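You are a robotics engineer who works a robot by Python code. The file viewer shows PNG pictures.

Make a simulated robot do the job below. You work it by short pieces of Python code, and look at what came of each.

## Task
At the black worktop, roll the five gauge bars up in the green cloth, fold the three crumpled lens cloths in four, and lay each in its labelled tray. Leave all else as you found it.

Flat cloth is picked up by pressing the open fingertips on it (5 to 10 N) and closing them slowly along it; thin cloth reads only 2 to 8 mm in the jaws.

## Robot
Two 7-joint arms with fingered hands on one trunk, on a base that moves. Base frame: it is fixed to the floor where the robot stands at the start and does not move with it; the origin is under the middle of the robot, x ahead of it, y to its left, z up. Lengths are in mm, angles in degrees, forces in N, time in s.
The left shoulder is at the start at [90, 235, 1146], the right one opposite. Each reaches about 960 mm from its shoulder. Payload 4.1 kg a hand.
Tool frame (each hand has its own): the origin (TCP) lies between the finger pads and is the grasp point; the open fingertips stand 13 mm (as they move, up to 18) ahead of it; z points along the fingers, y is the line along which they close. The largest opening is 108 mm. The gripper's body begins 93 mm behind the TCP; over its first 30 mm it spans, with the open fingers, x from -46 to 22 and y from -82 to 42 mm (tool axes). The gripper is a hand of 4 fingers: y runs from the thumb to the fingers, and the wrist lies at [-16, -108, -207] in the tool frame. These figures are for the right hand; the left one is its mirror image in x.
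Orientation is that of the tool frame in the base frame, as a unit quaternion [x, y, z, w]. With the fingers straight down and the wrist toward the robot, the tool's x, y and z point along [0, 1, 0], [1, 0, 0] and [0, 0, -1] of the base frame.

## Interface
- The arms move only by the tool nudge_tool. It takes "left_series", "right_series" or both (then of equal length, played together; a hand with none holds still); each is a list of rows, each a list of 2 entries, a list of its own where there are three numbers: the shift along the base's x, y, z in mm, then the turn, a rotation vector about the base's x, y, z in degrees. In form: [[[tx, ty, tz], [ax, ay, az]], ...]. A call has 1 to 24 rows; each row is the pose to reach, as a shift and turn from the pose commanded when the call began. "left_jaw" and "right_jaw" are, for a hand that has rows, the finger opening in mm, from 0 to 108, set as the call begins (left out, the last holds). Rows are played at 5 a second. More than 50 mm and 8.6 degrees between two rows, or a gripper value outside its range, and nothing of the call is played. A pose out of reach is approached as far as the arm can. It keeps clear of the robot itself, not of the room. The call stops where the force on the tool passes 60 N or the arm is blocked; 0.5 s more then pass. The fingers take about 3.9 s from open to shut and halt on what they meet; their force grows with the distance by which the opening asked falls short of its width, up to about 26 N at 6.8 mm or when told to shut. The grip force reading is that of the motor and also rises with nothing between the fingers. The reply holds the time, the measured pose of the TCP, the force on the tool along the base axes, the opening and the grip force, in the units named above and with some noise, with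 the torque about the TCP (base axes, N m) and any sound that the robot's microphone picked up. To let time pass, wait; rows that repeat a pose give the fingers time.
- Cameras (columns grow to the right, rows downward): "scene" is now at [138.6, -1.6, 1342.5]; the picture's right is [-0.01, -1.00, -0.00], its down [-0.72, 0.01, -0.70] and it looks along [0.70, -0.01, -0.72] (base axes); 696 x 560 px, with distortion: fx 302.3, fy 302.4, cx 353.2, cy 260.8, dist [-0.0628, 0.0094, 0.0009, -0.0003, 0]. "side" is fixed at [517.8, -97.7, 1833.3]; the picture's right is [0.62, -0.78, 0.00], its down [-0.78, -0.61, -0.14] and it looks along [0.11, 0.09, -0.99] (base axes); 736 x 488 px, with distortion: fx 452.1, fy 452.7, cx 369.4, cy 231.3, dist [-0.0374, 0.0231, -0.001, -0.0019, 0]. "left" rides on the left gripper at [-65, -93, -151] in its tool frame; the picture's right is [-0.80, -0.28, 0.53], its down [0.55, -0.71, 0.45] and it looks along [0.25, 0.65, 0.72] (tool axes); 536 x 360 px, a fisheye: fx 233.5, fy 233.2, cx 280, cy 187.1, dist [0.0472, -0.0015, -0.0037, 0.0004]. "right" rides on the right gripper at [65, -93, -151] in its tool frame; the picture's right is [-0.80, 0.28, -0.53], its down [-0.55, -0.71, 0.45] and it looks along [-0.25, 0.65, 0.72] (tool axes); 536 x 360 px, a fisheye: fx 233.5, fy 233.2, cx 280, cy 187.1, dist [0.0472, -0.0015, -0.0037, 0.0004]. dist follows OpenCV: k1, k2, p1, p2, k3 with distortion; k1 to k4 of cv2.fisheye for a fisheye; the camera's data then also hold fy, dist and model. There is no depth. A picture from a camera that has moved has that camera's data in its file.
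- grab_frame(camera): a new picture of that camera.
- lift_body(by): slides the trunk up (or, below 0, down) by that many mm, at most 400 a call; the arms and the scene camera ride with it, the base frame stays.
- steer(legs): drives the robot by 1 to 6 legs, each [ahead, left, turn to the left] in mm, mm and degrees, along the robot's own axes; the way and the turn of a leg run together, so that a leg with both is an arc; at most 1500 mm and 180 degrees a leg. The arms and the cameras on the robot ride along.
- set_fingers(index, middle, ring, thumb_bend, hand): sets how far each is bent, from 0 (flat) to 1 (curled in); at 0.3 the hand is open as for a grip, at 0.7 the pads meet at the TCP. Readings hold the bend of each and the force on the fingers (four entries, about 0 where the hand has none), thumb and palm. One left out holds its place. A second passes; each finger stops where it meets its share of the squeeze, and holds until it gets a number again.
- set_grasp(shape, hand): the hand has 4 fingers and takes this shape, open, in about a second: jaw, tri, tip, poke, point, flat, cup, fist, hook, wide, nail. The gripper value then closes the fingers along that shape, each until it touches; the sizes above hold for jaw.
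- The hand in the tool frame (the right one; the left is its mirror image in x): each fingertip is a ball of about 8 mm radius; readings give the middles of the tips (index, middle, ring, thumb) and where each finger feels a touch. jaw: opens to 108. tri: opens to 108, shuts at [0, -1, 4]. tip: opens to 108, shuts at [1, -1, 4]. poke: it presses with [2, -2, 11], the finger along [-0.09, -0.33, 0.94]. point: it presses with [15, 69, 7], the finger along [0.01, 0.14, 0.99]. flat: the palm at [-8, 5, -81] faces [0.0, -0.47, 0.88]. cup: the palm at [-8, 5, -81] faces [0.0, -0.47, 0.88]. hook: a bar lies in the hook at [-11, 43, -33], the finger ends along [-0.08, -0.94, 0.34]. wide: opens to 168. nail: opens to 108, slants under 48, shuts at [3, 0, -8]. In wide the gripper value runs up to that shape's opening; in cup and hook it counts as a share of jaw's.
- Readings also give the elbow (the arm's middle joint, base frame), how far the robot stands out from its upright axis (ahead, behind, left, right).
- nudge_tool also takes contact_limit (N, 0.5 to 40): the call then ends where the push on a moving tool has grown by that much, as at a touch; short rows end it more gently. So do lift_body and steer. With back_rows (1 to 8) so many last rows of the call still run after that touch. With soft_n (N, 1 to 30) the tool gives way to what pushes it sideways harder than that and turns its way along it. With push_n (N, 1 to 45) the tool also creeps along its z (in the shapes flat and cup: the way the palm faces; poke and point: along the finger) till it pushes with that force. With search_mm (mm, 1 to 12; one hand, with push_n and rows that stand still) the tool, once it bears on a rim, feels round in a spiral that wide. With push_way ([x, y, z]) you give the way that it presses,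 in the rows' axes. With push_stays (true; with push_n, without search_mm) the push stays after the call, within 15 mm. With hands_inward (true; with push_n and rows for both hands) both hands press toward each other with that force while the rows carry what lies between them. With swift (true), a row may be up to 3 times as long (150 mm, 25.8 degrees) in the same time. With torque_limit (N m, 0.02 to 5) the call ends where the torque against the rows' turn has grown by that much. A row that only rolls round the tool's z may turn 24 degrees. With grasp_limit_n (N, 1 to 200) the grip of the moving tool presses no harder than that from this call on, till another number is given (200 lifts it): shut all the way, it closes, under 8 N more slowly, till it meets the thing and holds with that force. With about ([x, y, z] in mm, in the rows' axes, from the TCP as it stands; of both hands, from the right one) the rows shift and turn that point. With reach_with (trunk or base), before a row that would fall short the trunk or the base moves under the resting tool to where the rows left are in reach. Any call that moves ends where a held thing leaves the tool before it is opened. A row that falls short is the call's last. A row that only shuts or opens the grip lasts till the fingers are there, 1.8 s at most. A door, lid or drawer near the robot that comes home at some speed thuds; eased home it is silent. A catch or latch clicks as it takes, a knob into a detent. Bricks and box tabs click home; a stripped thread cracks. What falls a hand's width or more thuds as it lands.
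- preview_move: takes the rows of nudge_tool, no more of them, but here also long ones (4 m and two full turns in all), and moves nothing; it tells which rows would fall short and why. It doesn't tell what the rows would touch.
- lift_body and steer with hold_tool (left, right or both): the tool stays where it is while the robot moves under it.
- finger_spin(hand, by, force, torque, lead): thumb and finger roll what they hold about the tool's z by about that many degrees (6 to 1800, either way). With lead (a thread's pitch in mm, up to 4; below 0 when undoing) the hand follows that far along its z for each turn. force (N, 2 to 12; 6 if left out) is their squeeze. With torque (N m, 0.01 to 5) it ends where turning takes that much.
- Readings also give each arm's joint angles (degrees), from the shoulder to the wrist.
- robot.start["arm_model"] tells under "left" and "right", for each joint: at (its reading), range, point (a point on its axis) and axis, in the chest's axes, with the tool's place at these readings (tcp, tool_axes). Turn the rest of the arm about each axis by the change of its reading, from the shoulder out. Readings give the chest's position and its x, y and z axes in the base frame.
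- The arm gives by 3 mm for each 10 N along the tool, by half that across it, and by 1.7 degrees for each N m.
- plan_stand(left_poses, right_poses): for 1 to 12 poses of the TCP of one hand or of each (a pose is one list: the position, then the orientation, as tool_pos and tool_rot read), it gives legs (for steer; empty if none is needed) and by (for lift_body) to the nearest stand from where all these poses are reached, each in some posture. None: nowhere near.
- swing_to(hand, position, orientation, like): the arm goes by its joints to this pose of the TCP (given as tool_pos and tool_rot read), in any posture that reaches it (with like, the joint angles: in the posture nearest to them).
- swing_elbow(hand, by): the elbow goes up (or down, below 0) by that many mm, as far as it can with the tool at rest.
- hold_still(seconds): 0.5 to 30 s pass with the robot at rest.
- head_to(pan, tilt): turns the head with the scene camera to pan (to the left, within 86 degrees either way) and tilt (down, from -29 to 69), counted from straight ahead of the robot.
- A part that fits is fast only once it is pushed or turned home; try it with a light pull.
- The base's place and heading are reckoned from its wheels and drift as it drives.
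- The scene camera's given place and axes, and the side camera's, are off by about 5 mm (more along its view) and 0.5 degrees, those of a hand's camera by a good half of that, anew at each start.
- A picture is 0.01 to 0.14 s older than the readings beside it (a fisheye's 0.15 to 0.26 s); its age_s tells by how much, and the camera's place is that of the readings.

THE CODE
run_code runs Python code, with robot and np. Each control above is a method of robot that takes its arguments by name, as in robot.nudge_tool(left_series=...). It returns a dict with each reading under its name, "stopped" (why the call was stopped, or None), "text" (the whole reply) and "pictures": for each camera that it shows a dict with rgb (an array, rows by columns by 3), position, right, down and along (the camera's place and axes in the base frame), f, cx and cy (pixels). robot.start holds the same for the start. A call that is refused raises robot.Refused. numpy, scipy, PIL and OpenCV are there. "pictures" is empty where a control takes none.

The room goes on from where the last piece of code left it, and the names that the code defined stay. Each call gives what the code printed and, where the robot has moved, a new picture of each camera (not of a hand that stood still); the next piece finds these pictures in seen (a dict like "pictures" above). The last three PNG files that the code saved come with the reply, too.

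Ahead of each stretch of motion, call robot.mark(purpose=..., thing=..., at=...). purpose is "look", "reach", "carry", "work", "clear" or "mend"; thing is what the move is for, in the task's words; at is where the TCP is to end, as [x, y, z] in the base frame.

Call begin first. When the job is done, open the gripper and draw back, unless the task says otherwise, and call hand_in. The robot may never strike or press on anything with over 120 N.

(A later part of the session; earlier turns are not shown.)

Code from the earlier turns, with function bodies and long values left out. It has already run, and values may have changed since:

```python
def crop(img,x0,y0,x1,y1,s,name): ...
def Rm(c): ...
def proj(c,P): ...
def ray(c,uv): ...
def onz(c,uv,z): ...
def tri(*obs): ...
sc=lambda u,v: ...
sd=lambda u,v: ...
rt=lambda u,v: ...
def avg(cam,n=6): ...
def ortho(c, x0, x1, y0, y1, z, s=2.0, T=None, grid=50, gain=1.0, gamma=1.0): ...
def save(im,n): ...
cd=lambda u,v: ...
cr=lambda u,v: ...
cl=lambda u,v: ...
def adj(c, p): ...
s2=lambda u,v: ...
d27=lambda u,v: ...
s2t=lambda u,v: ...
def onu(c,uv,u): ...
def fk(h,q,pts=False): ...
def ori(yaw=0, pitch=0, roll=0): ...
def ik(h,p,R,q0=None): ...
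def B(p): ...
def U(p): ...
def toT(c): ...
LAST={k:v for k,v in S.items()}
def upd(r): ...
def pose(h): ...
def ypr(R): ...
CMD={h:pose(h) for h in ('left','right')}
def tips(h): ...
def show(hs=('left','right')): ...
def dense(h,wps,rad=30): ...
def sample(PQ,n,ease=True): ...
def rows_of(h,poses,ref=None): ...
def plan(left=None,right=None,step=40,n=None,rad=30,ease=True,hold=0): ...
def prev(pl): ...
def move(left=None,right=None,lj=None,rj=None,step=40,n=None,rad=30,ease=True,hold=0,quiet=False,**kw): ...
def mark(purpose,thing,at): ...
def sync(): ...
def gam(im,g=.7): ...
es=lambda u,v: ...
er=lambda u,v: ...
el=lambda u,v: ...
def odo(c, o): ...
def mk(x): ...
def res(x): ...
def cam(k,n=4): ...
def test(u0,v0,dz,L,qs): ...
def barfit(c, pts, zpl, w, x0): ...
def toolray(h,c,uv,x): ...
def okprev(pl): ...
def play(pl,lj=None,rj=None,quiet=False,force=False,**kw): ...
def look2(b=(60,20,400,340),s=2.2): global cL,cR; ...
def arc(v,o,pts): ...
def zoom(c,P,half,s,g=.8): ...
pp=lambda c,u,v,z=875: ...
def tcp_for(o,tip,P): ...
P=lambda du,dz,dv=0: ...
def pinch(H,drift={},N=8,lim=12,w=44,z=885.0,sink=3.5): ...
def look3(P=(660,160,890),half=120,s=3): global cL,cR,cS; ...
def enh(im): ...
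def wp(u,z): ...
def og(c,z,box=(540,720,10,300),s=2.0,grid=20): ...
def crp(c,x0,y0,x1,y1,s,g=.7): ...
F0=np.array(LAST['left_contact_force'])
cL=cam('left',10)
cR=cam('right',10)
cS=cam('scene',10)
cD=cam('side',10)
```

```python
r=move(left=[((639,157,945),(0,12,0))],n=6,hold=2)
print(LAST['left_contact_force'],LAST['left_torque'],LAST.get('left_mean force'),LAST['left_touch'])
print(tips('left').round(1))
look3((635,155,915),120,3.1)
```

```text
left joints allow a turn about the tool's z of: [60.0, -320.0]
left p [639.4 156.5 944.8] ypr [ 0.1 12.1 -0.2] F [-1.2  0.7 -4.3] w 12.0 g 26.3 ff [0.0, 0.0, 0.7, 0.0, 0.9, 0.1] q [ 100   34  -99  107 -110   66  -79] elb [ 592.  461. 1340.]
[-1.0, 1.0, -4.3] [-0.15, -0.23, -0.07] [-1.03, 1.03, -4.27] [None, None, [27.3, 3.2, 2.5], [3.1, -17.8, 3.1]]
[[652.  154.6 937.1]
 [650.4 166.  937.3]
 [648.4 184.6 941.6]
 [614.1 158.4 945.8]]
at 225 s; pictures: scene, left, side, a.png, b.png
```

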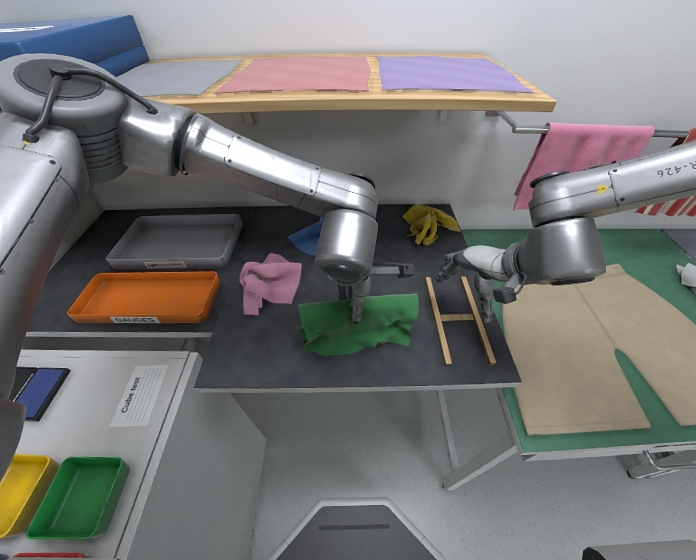

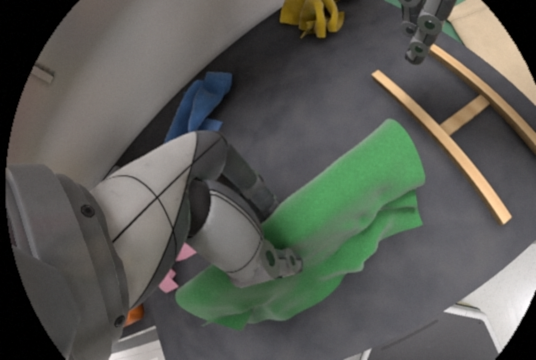

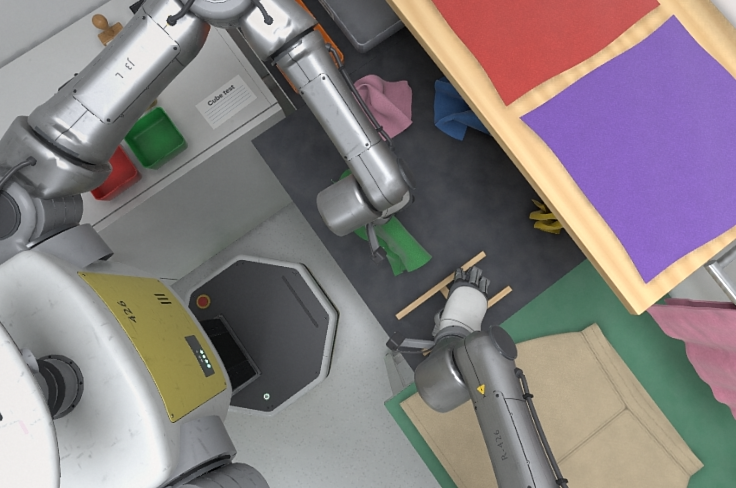

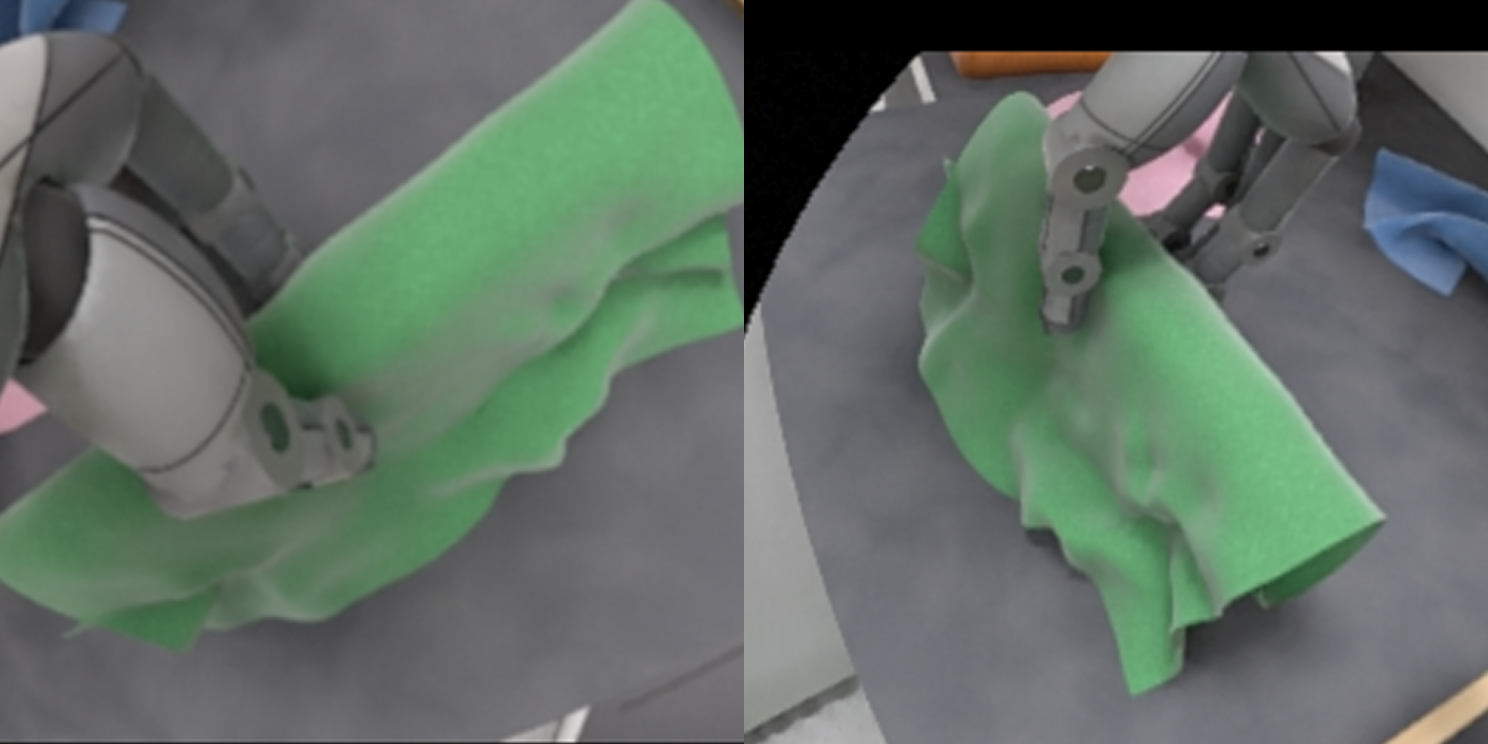

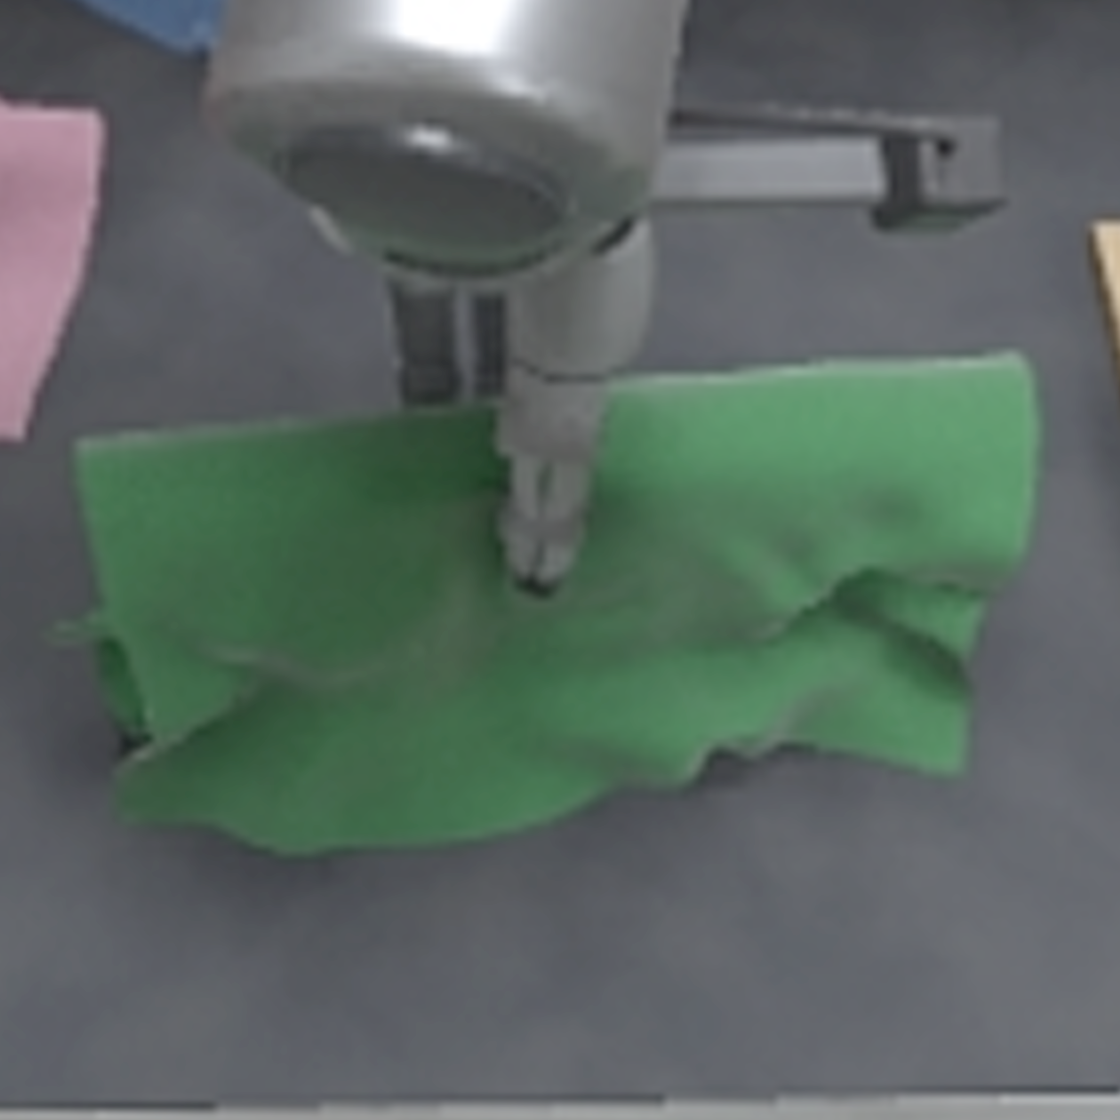

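```python
mark('work','green cloth roll',(572,315,897))
r=move(left=[((642,175,978),(-2,12,0)),((655,315,980),(-9,14,0))],n=10,rad=25,hold=1)
print(LAST['left_contact_force'],LAST['left_touch'])
cL=cam('left',8);cR=cam('right',8);cS=cam('scene',8);cD=cam('side',8)
save(np.hstack([zoom(cL,(640,315,940),150,2.6,.8),zoom(cR,(640,315,930),60,6.5,.8)]),'a.png')
save(zoom(cS,(640,315,930),75,7,.7),'b.png')
```

```text
left joints allow a turn about the tool's z of: [30.0, -330.0]
left p [654.8 315.2 979.7] ypr [-9.  14.2  0.1] F [-1.4  0.6 -2. ] w 12.0 g 25.4 ff [0.1, 0.1, 0.7, 0.0, 0.7, 0.0] q [  99   60 -103  114 -105   55 -109] elb [ 517.  620. 1367.]
[-1.2, 1.0, -2.0] [None, None, [27.4, 2.8, 1.4], [2.7, -18.4, 3.3]]
at 229 s; pictures: scene, left, side, a.png, b.png
```

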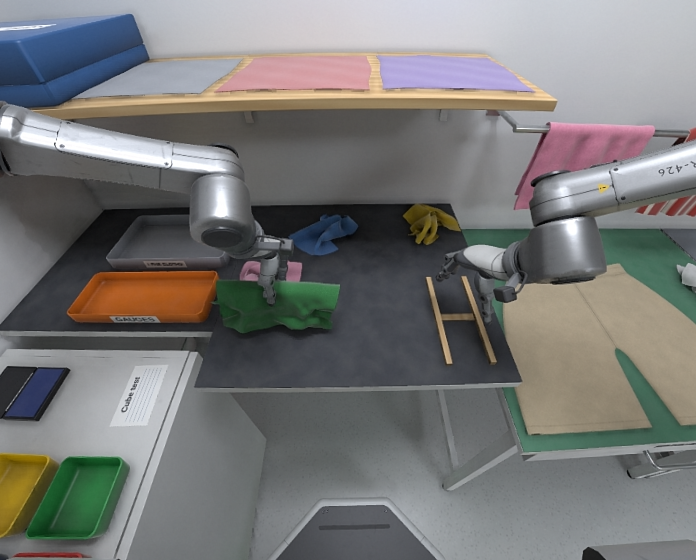

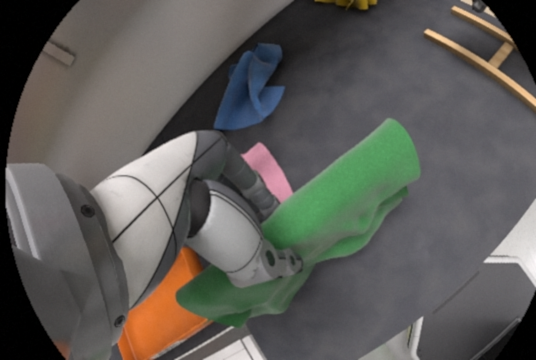

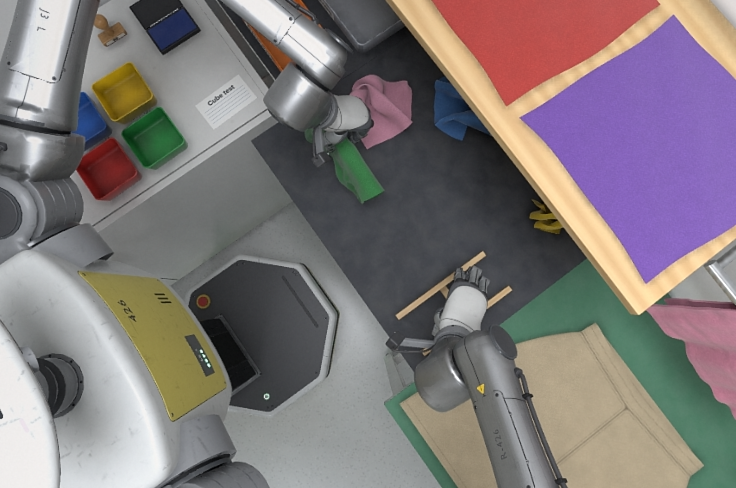

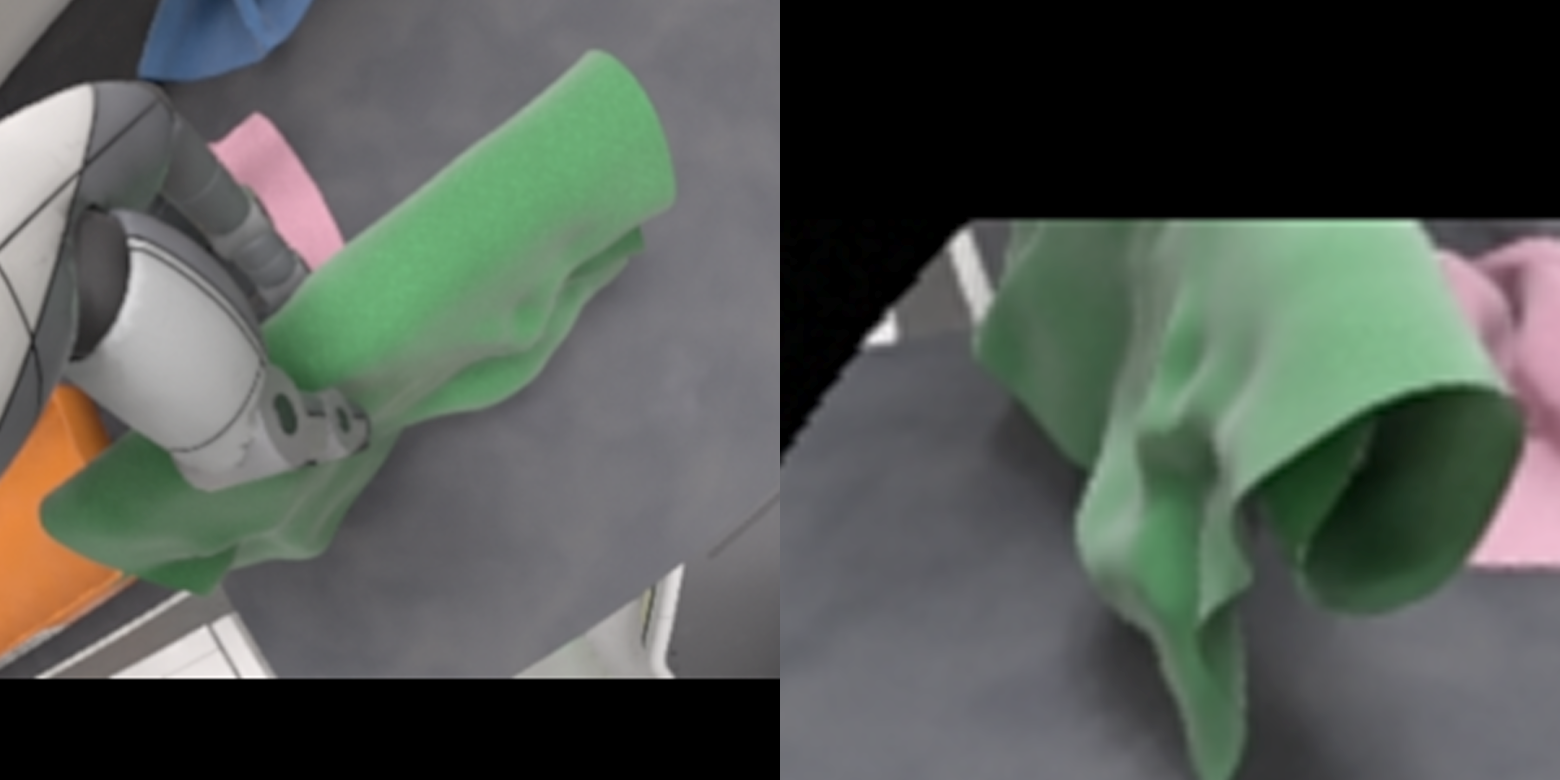

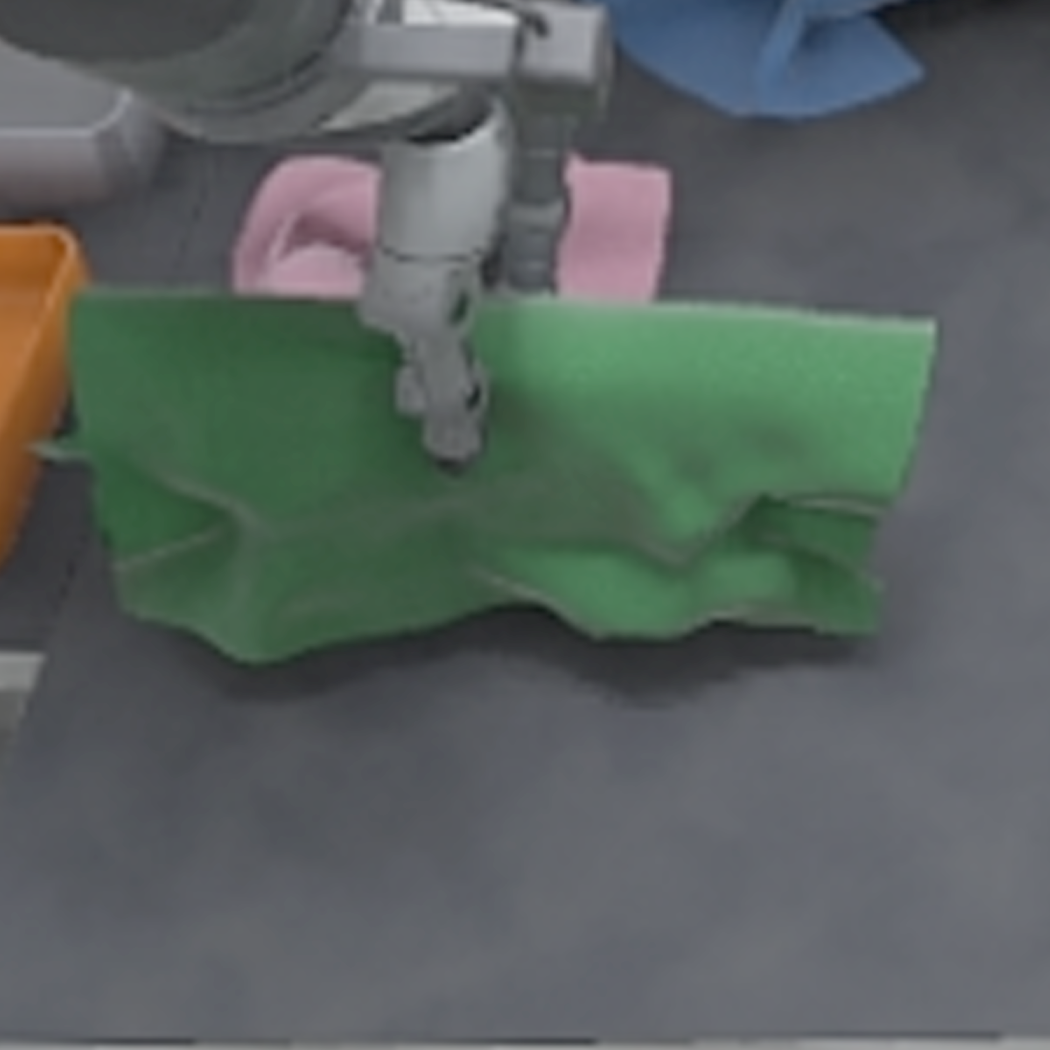

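```python
r=move(left=[((650,315,962),(-8,14,0)),((618,315,935),(-7,16,0)),((584,315,910),(-7,18,0))],n=12,rad=15)
print(LAST['left_contact_force'])
cL=cam('left',8);cR=cam('right',8);cS=cam('scene',8);cD=cam('side',8)
save(np.hstack([zoom(cL,(580,315,900),150,2.6,.8),zoom(cR,(590,230,900),60,6.5,.8)]),'a.png')
save(np.hstack([zoom(cS,(590,315,900),75,5,.7),zoom(cD,(590,315,900),75,5,.7)]),'b.png')
```

```text
left joints allow a turn about the tool's z of: [30.0, -320.0]
left p [583.4 314.4 909.8] ypr [-7.1 18.2  0. ] F [-1.2  2.  -3.2] w 12.0 g 26.0 ff [0.1, 5.7, 0.7, 0.1, 0.9, 0.0] q [  92   57 -105  122 -116   58  -93] elb [ 534.  612. 1328.]
[-0.6, 2.3, -3.2]
at 232 s; pictures: scene, left, side, a.png, b.png
```

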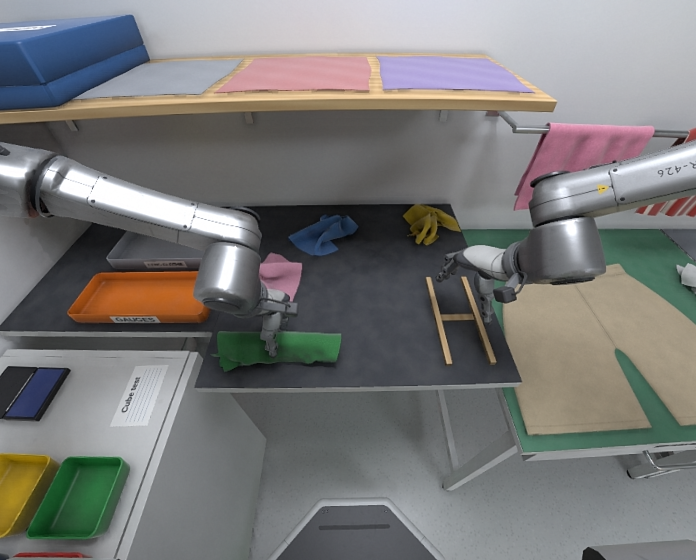

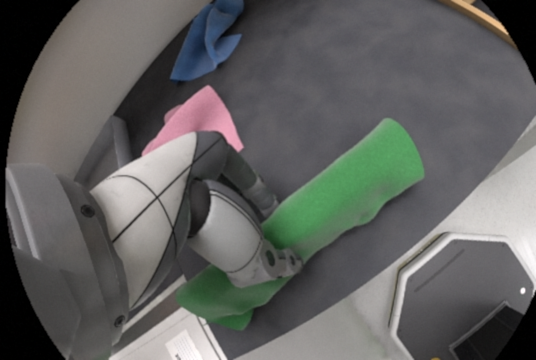

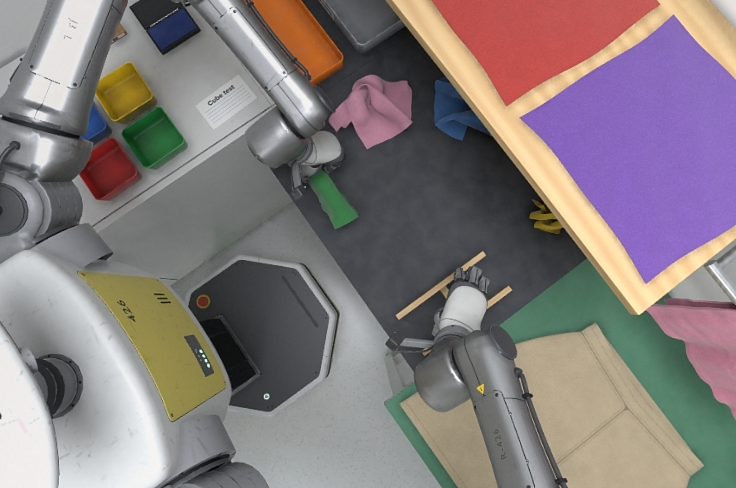

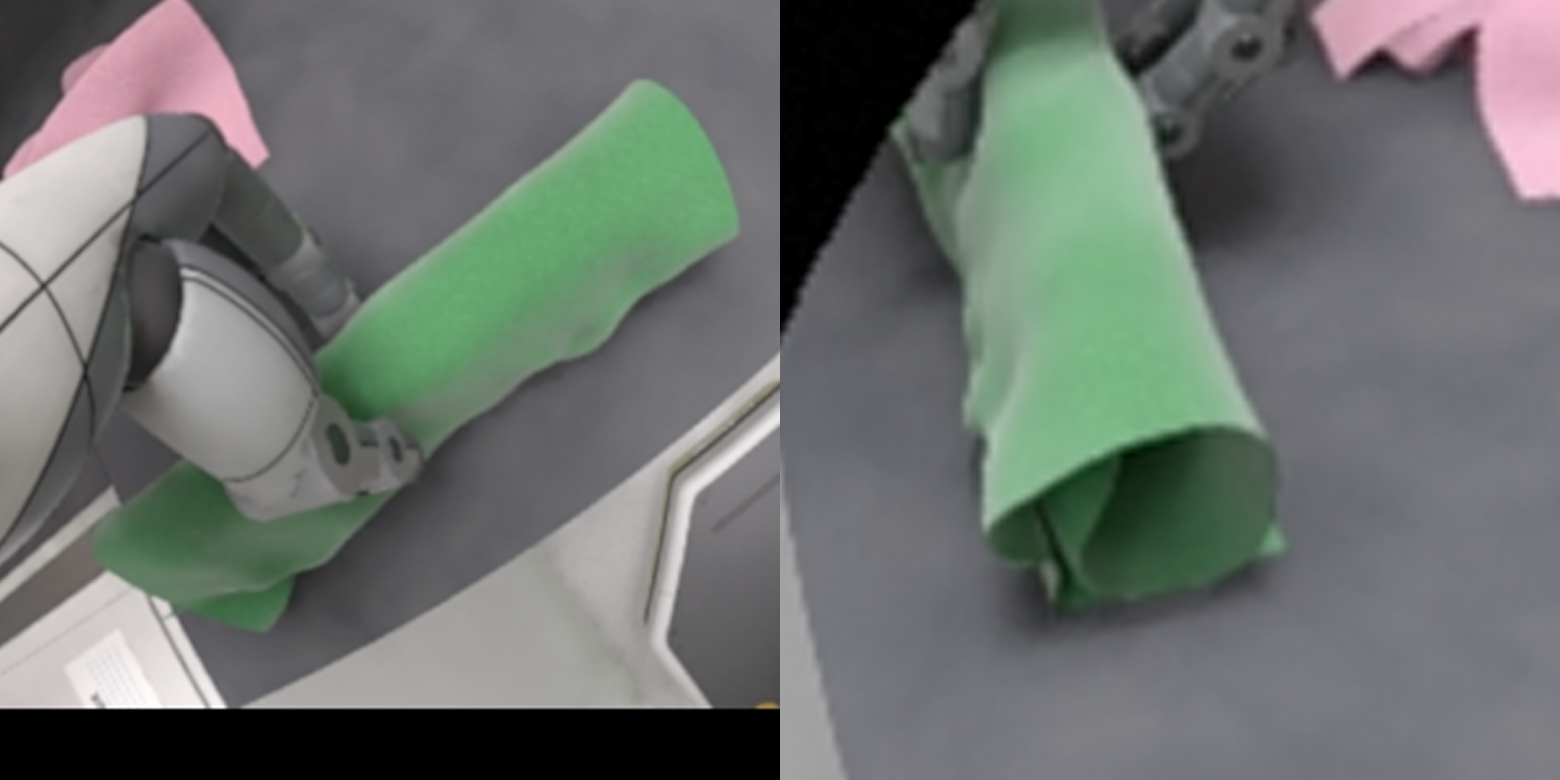

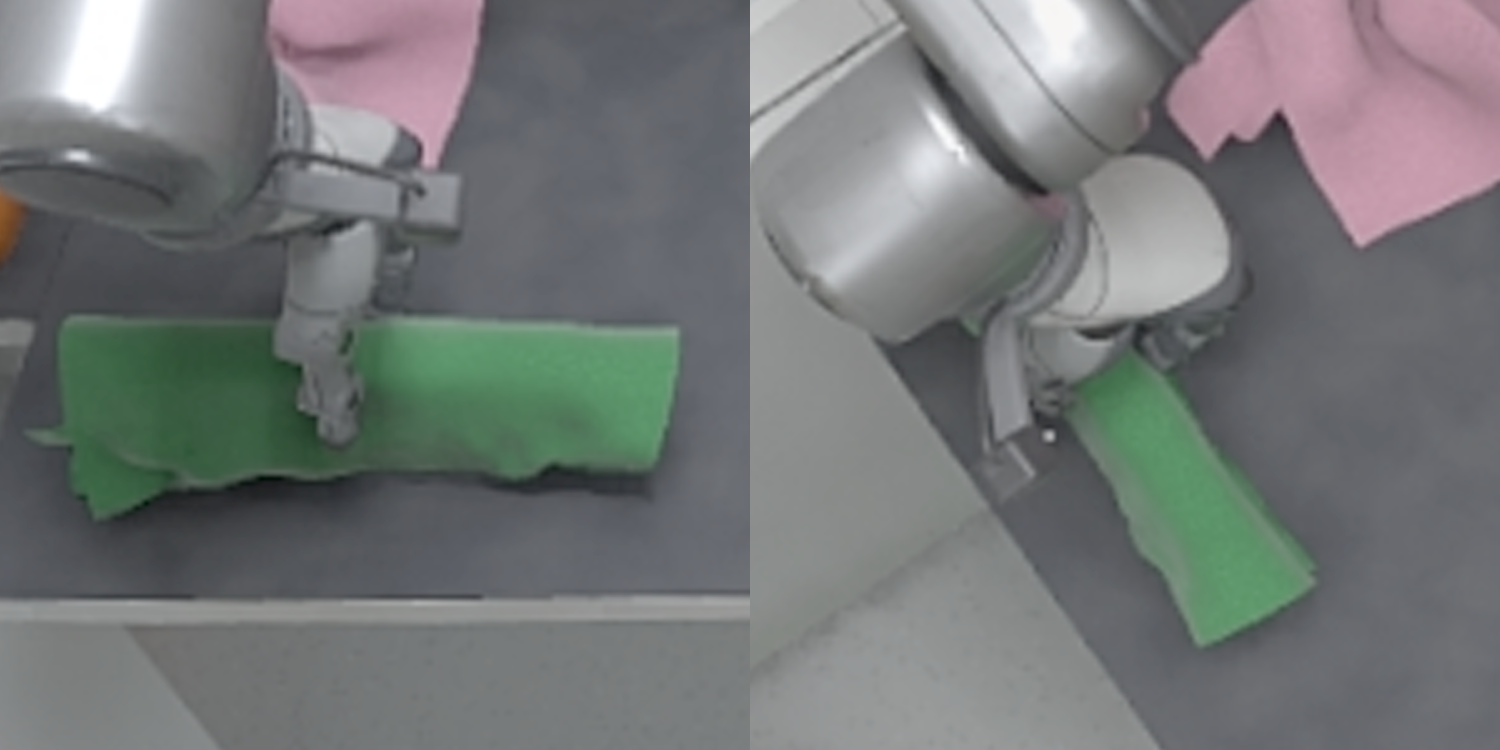

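```python
r=move(left=[((575,315,900),(-7,19,0)),((568,315,894.5),(-7,20,0))],n=5,rad=5,hold=1)
print(tips('left').round(1))
cL=cam('left',8);cR=cam('right',8);cS=cam('scene',8);cD=cam('side',8)
save(np.hstack([zoom(cL,(570,315,890),150,2.6,.8),zoom(cR,(580,230,890),60,6.5,.8)]),'a.png')
```

```text
left joints allow a turn about the tool's z of: [30.0, -320.0]
left p [569.1 314.6 896.6] ypr [-7.  20.   0.3] F [2.1 2.  3.2] w 12.0 g 26.3 ff [0.0, 0.0, 0.5, 0.0, 0.8, 0.1] q [  91   56 -106  123 -116   58  -92] elb [ 538.  609. 1317.]
[[580.2 311.4 887.2]
 [580.1 322.9 887.7]
 [581.  341.5 892.4]
 [544.6 319.7 901.1]]
at 235 s; pictures: scene, left, side, a.png
```

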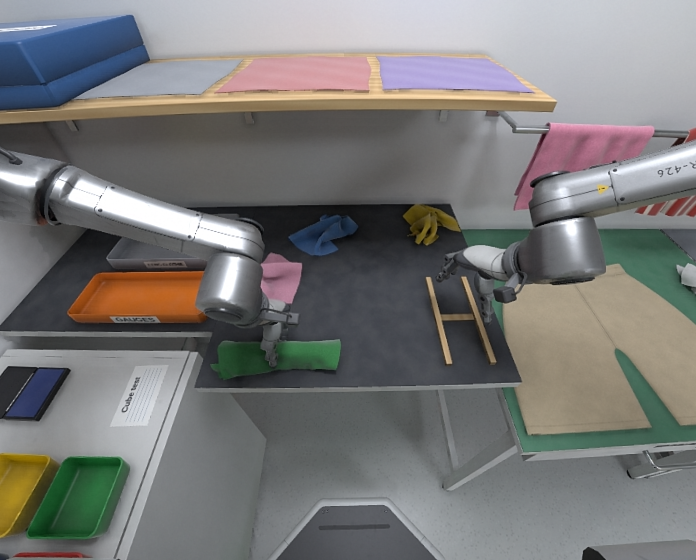

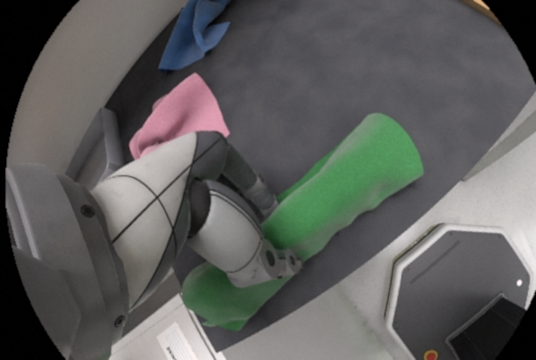

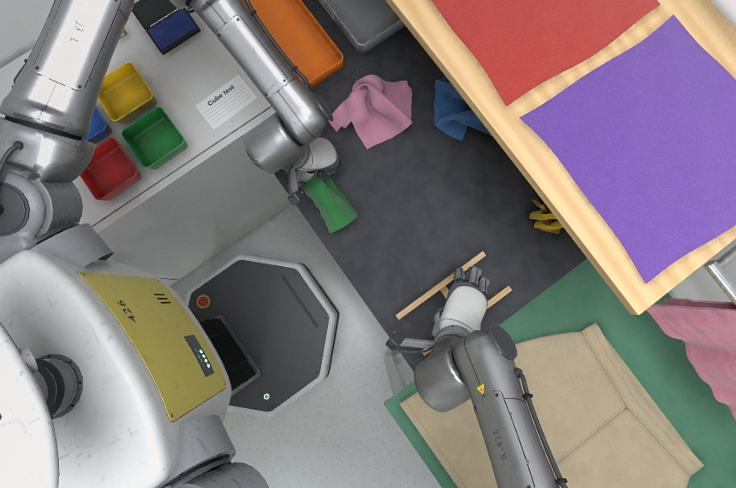

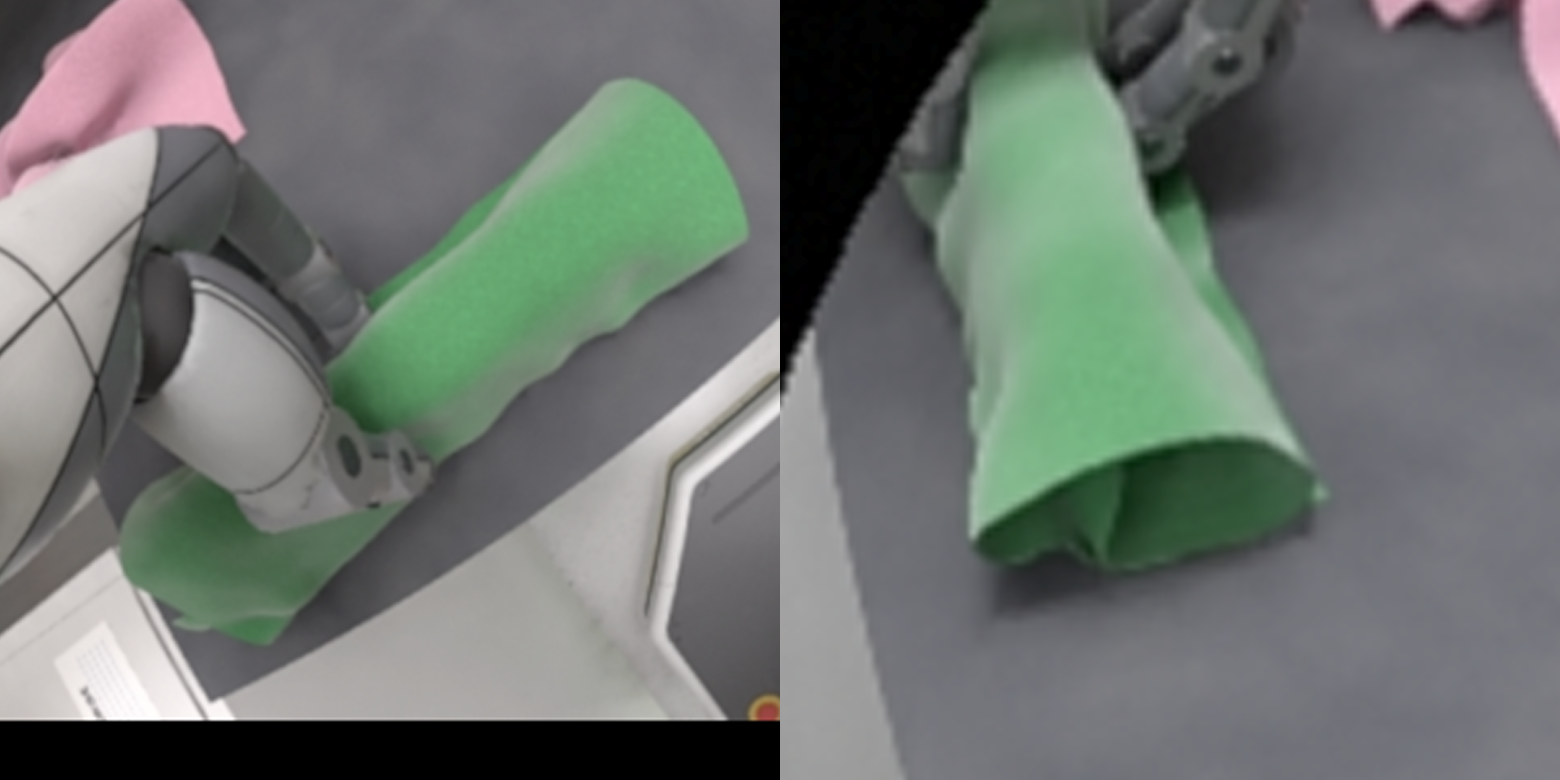

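```python
mark('clear','green cloth roll',(585,315,945))
p,R=CMD['left']
pl={'left':[(np.array([568+10*t,315,896+5*t]),ori(-7,20-5*t,0)) for t in np.linspace(1/8,1,8)]}
r=play(pl,lj=58)
print(tips('left').round(1))
cL=cam('left',8);cR=cam('right',8);cS=cam('scene',8);cD=cam('side',8)
save(np.hstack([zoom(cL,(570,315,890),150,2.6,.8),zoom(cR,(580,230,890),60,6.5,.8)]),'a.png')
save(np.hstack([zoom(cS,(590,315,900),75,5,.7),zoom(cD,(590,315,900),75,5,.7)]),'b.png')
```

```text
left joints allow a turn about the tool's z of: [30.0, -310.0]
left p [578.  314.2 901.4] ypr [-7.  15.3  0.2] F [-1.4  3.3  1.6] w 58.2 g 0.1 ff [0.0, 0.0, 0.1, 0.1, 0.0, 0.1] q [  91   56 -104  125 -122   60  -88] elb [ 536.  611. 1318.]
[[611.6 301.3 888.3]
 [613.3 319.2 886.8]
 [616.5 336.5 892. ]
 [542.3 322.4 908.3]]
at 237 s; pictures: scene, left, side, a.png, b.png
```

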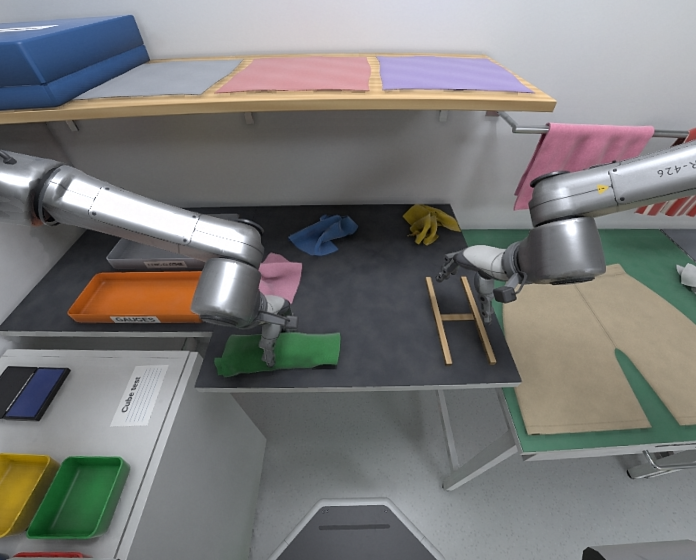

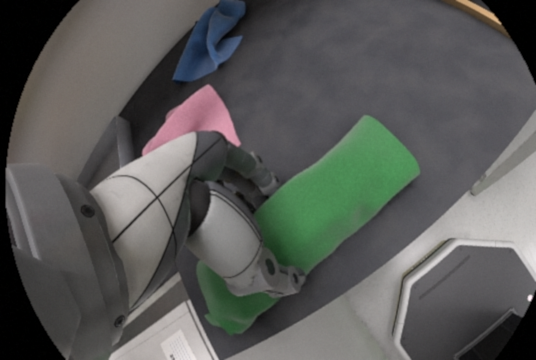

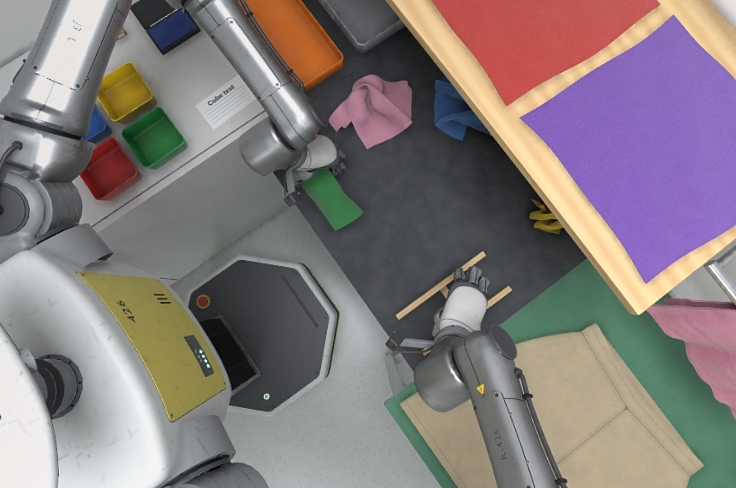

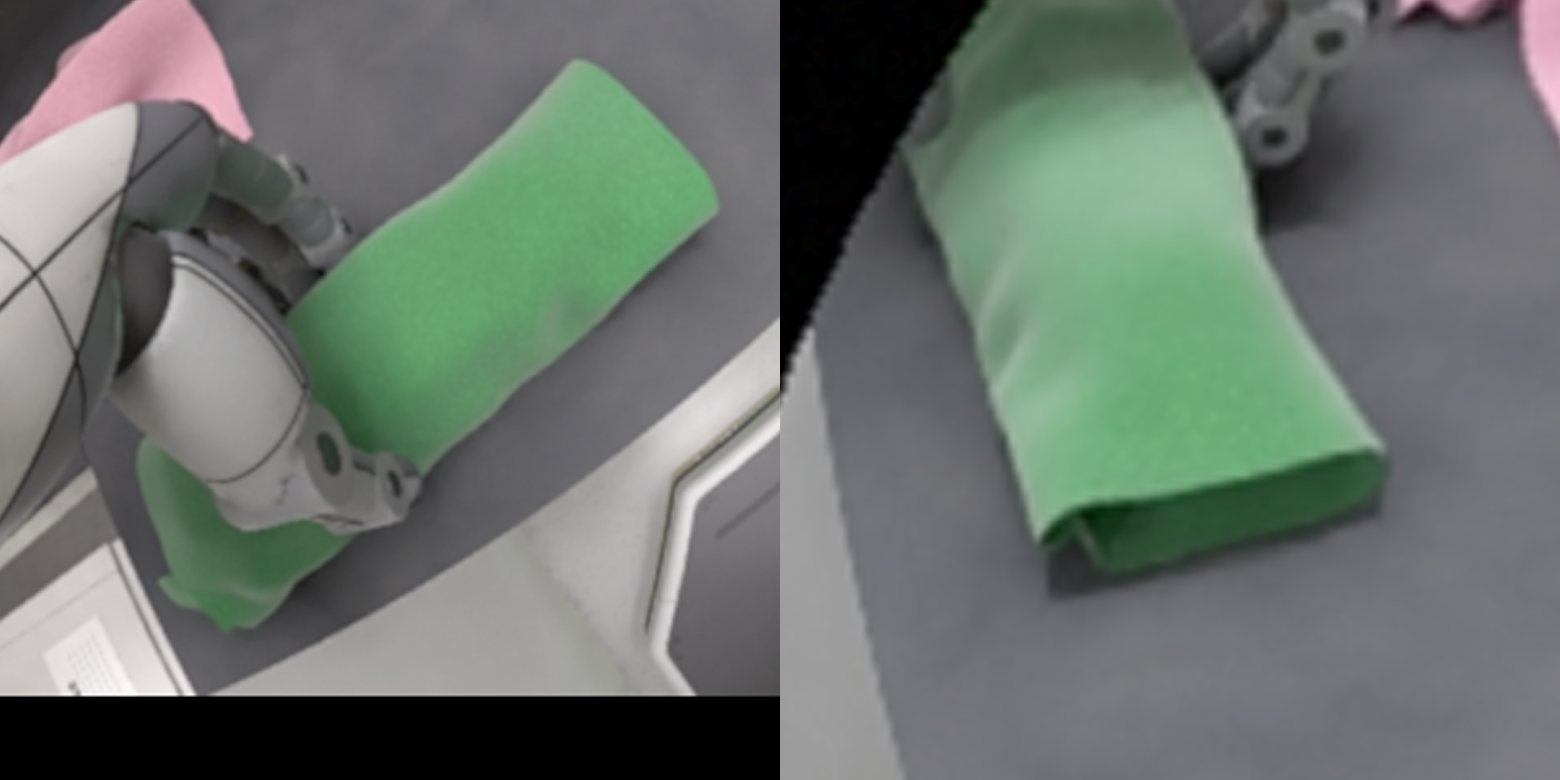

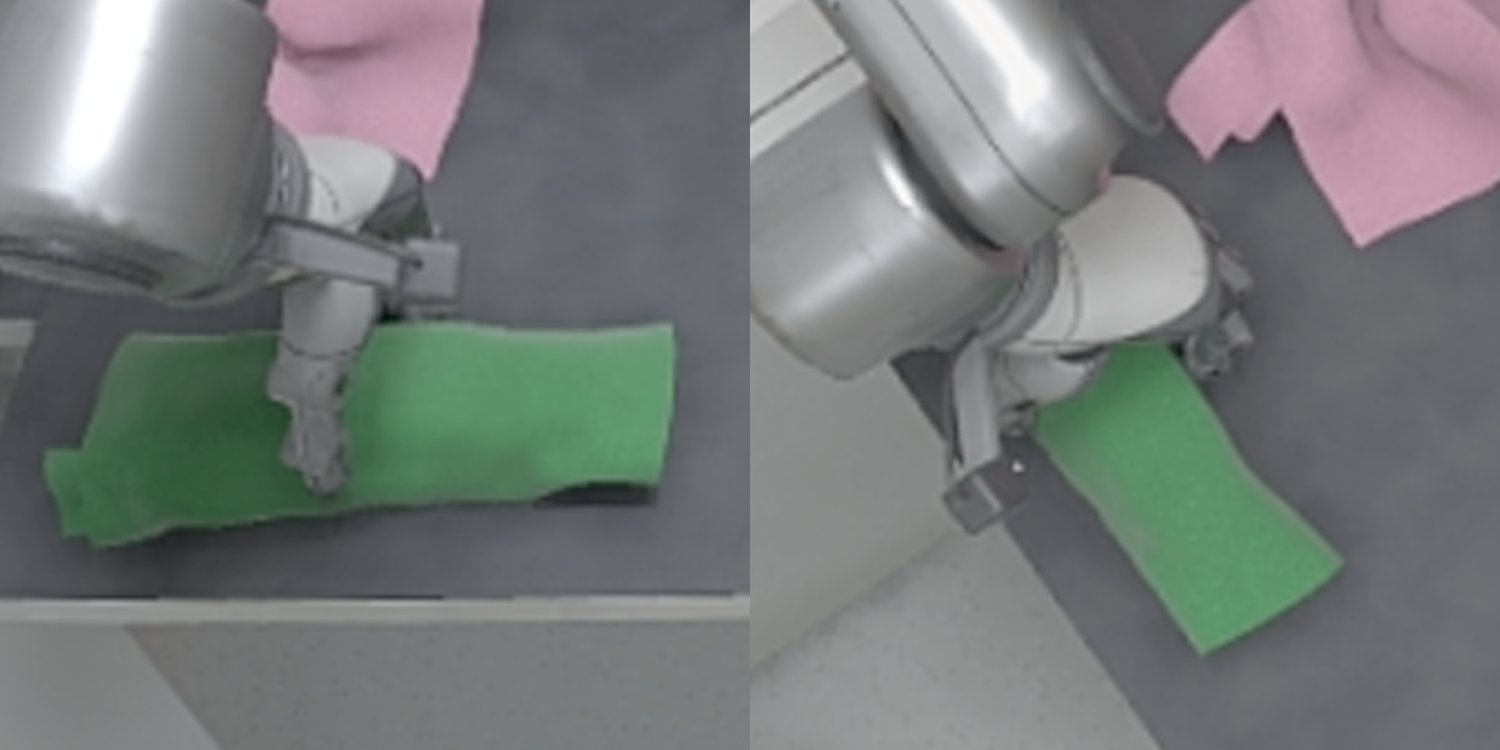

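```python
mark('clear','green cloth roll',(640,340,1000))
r=move(left=[((585,314,912),(-7,13,0)),((592,316,955),(-7,8,0)),((650,330,1000),(-10,0,0))],n=9,rad=12)
cL=cam('left',10);cR=cam('right',10);cS=cam('scene',10);cD=cam('side',10)
save(np.hstack([ortho(cD,500,920,150,500,880,s=2.2,gamma=.8),ortho(cS,500,920,150,500,880,s=2.2,gamma=.8)]),'a.png')
save(zoom(cL,(780,380,885),90,6,.9),'b.png')
```

```text
left joints allow a turn about the tool's z of: [30.0, -310.0]
left p [ 650.1  329.8 1000.5] ypr [-10.2   0.3  -0.1] F [-1.1  1.6 -0.1] w 58.2 g 0.0 ff [0.0, 0.0, 0.0, 0.1, 0.0, 0.0] q [  99   66 -101  127 -124   57  -94] elb [ 490.  648. 1378.]
at 240 s; pictures: scene, left, side, a.png, b.png
```

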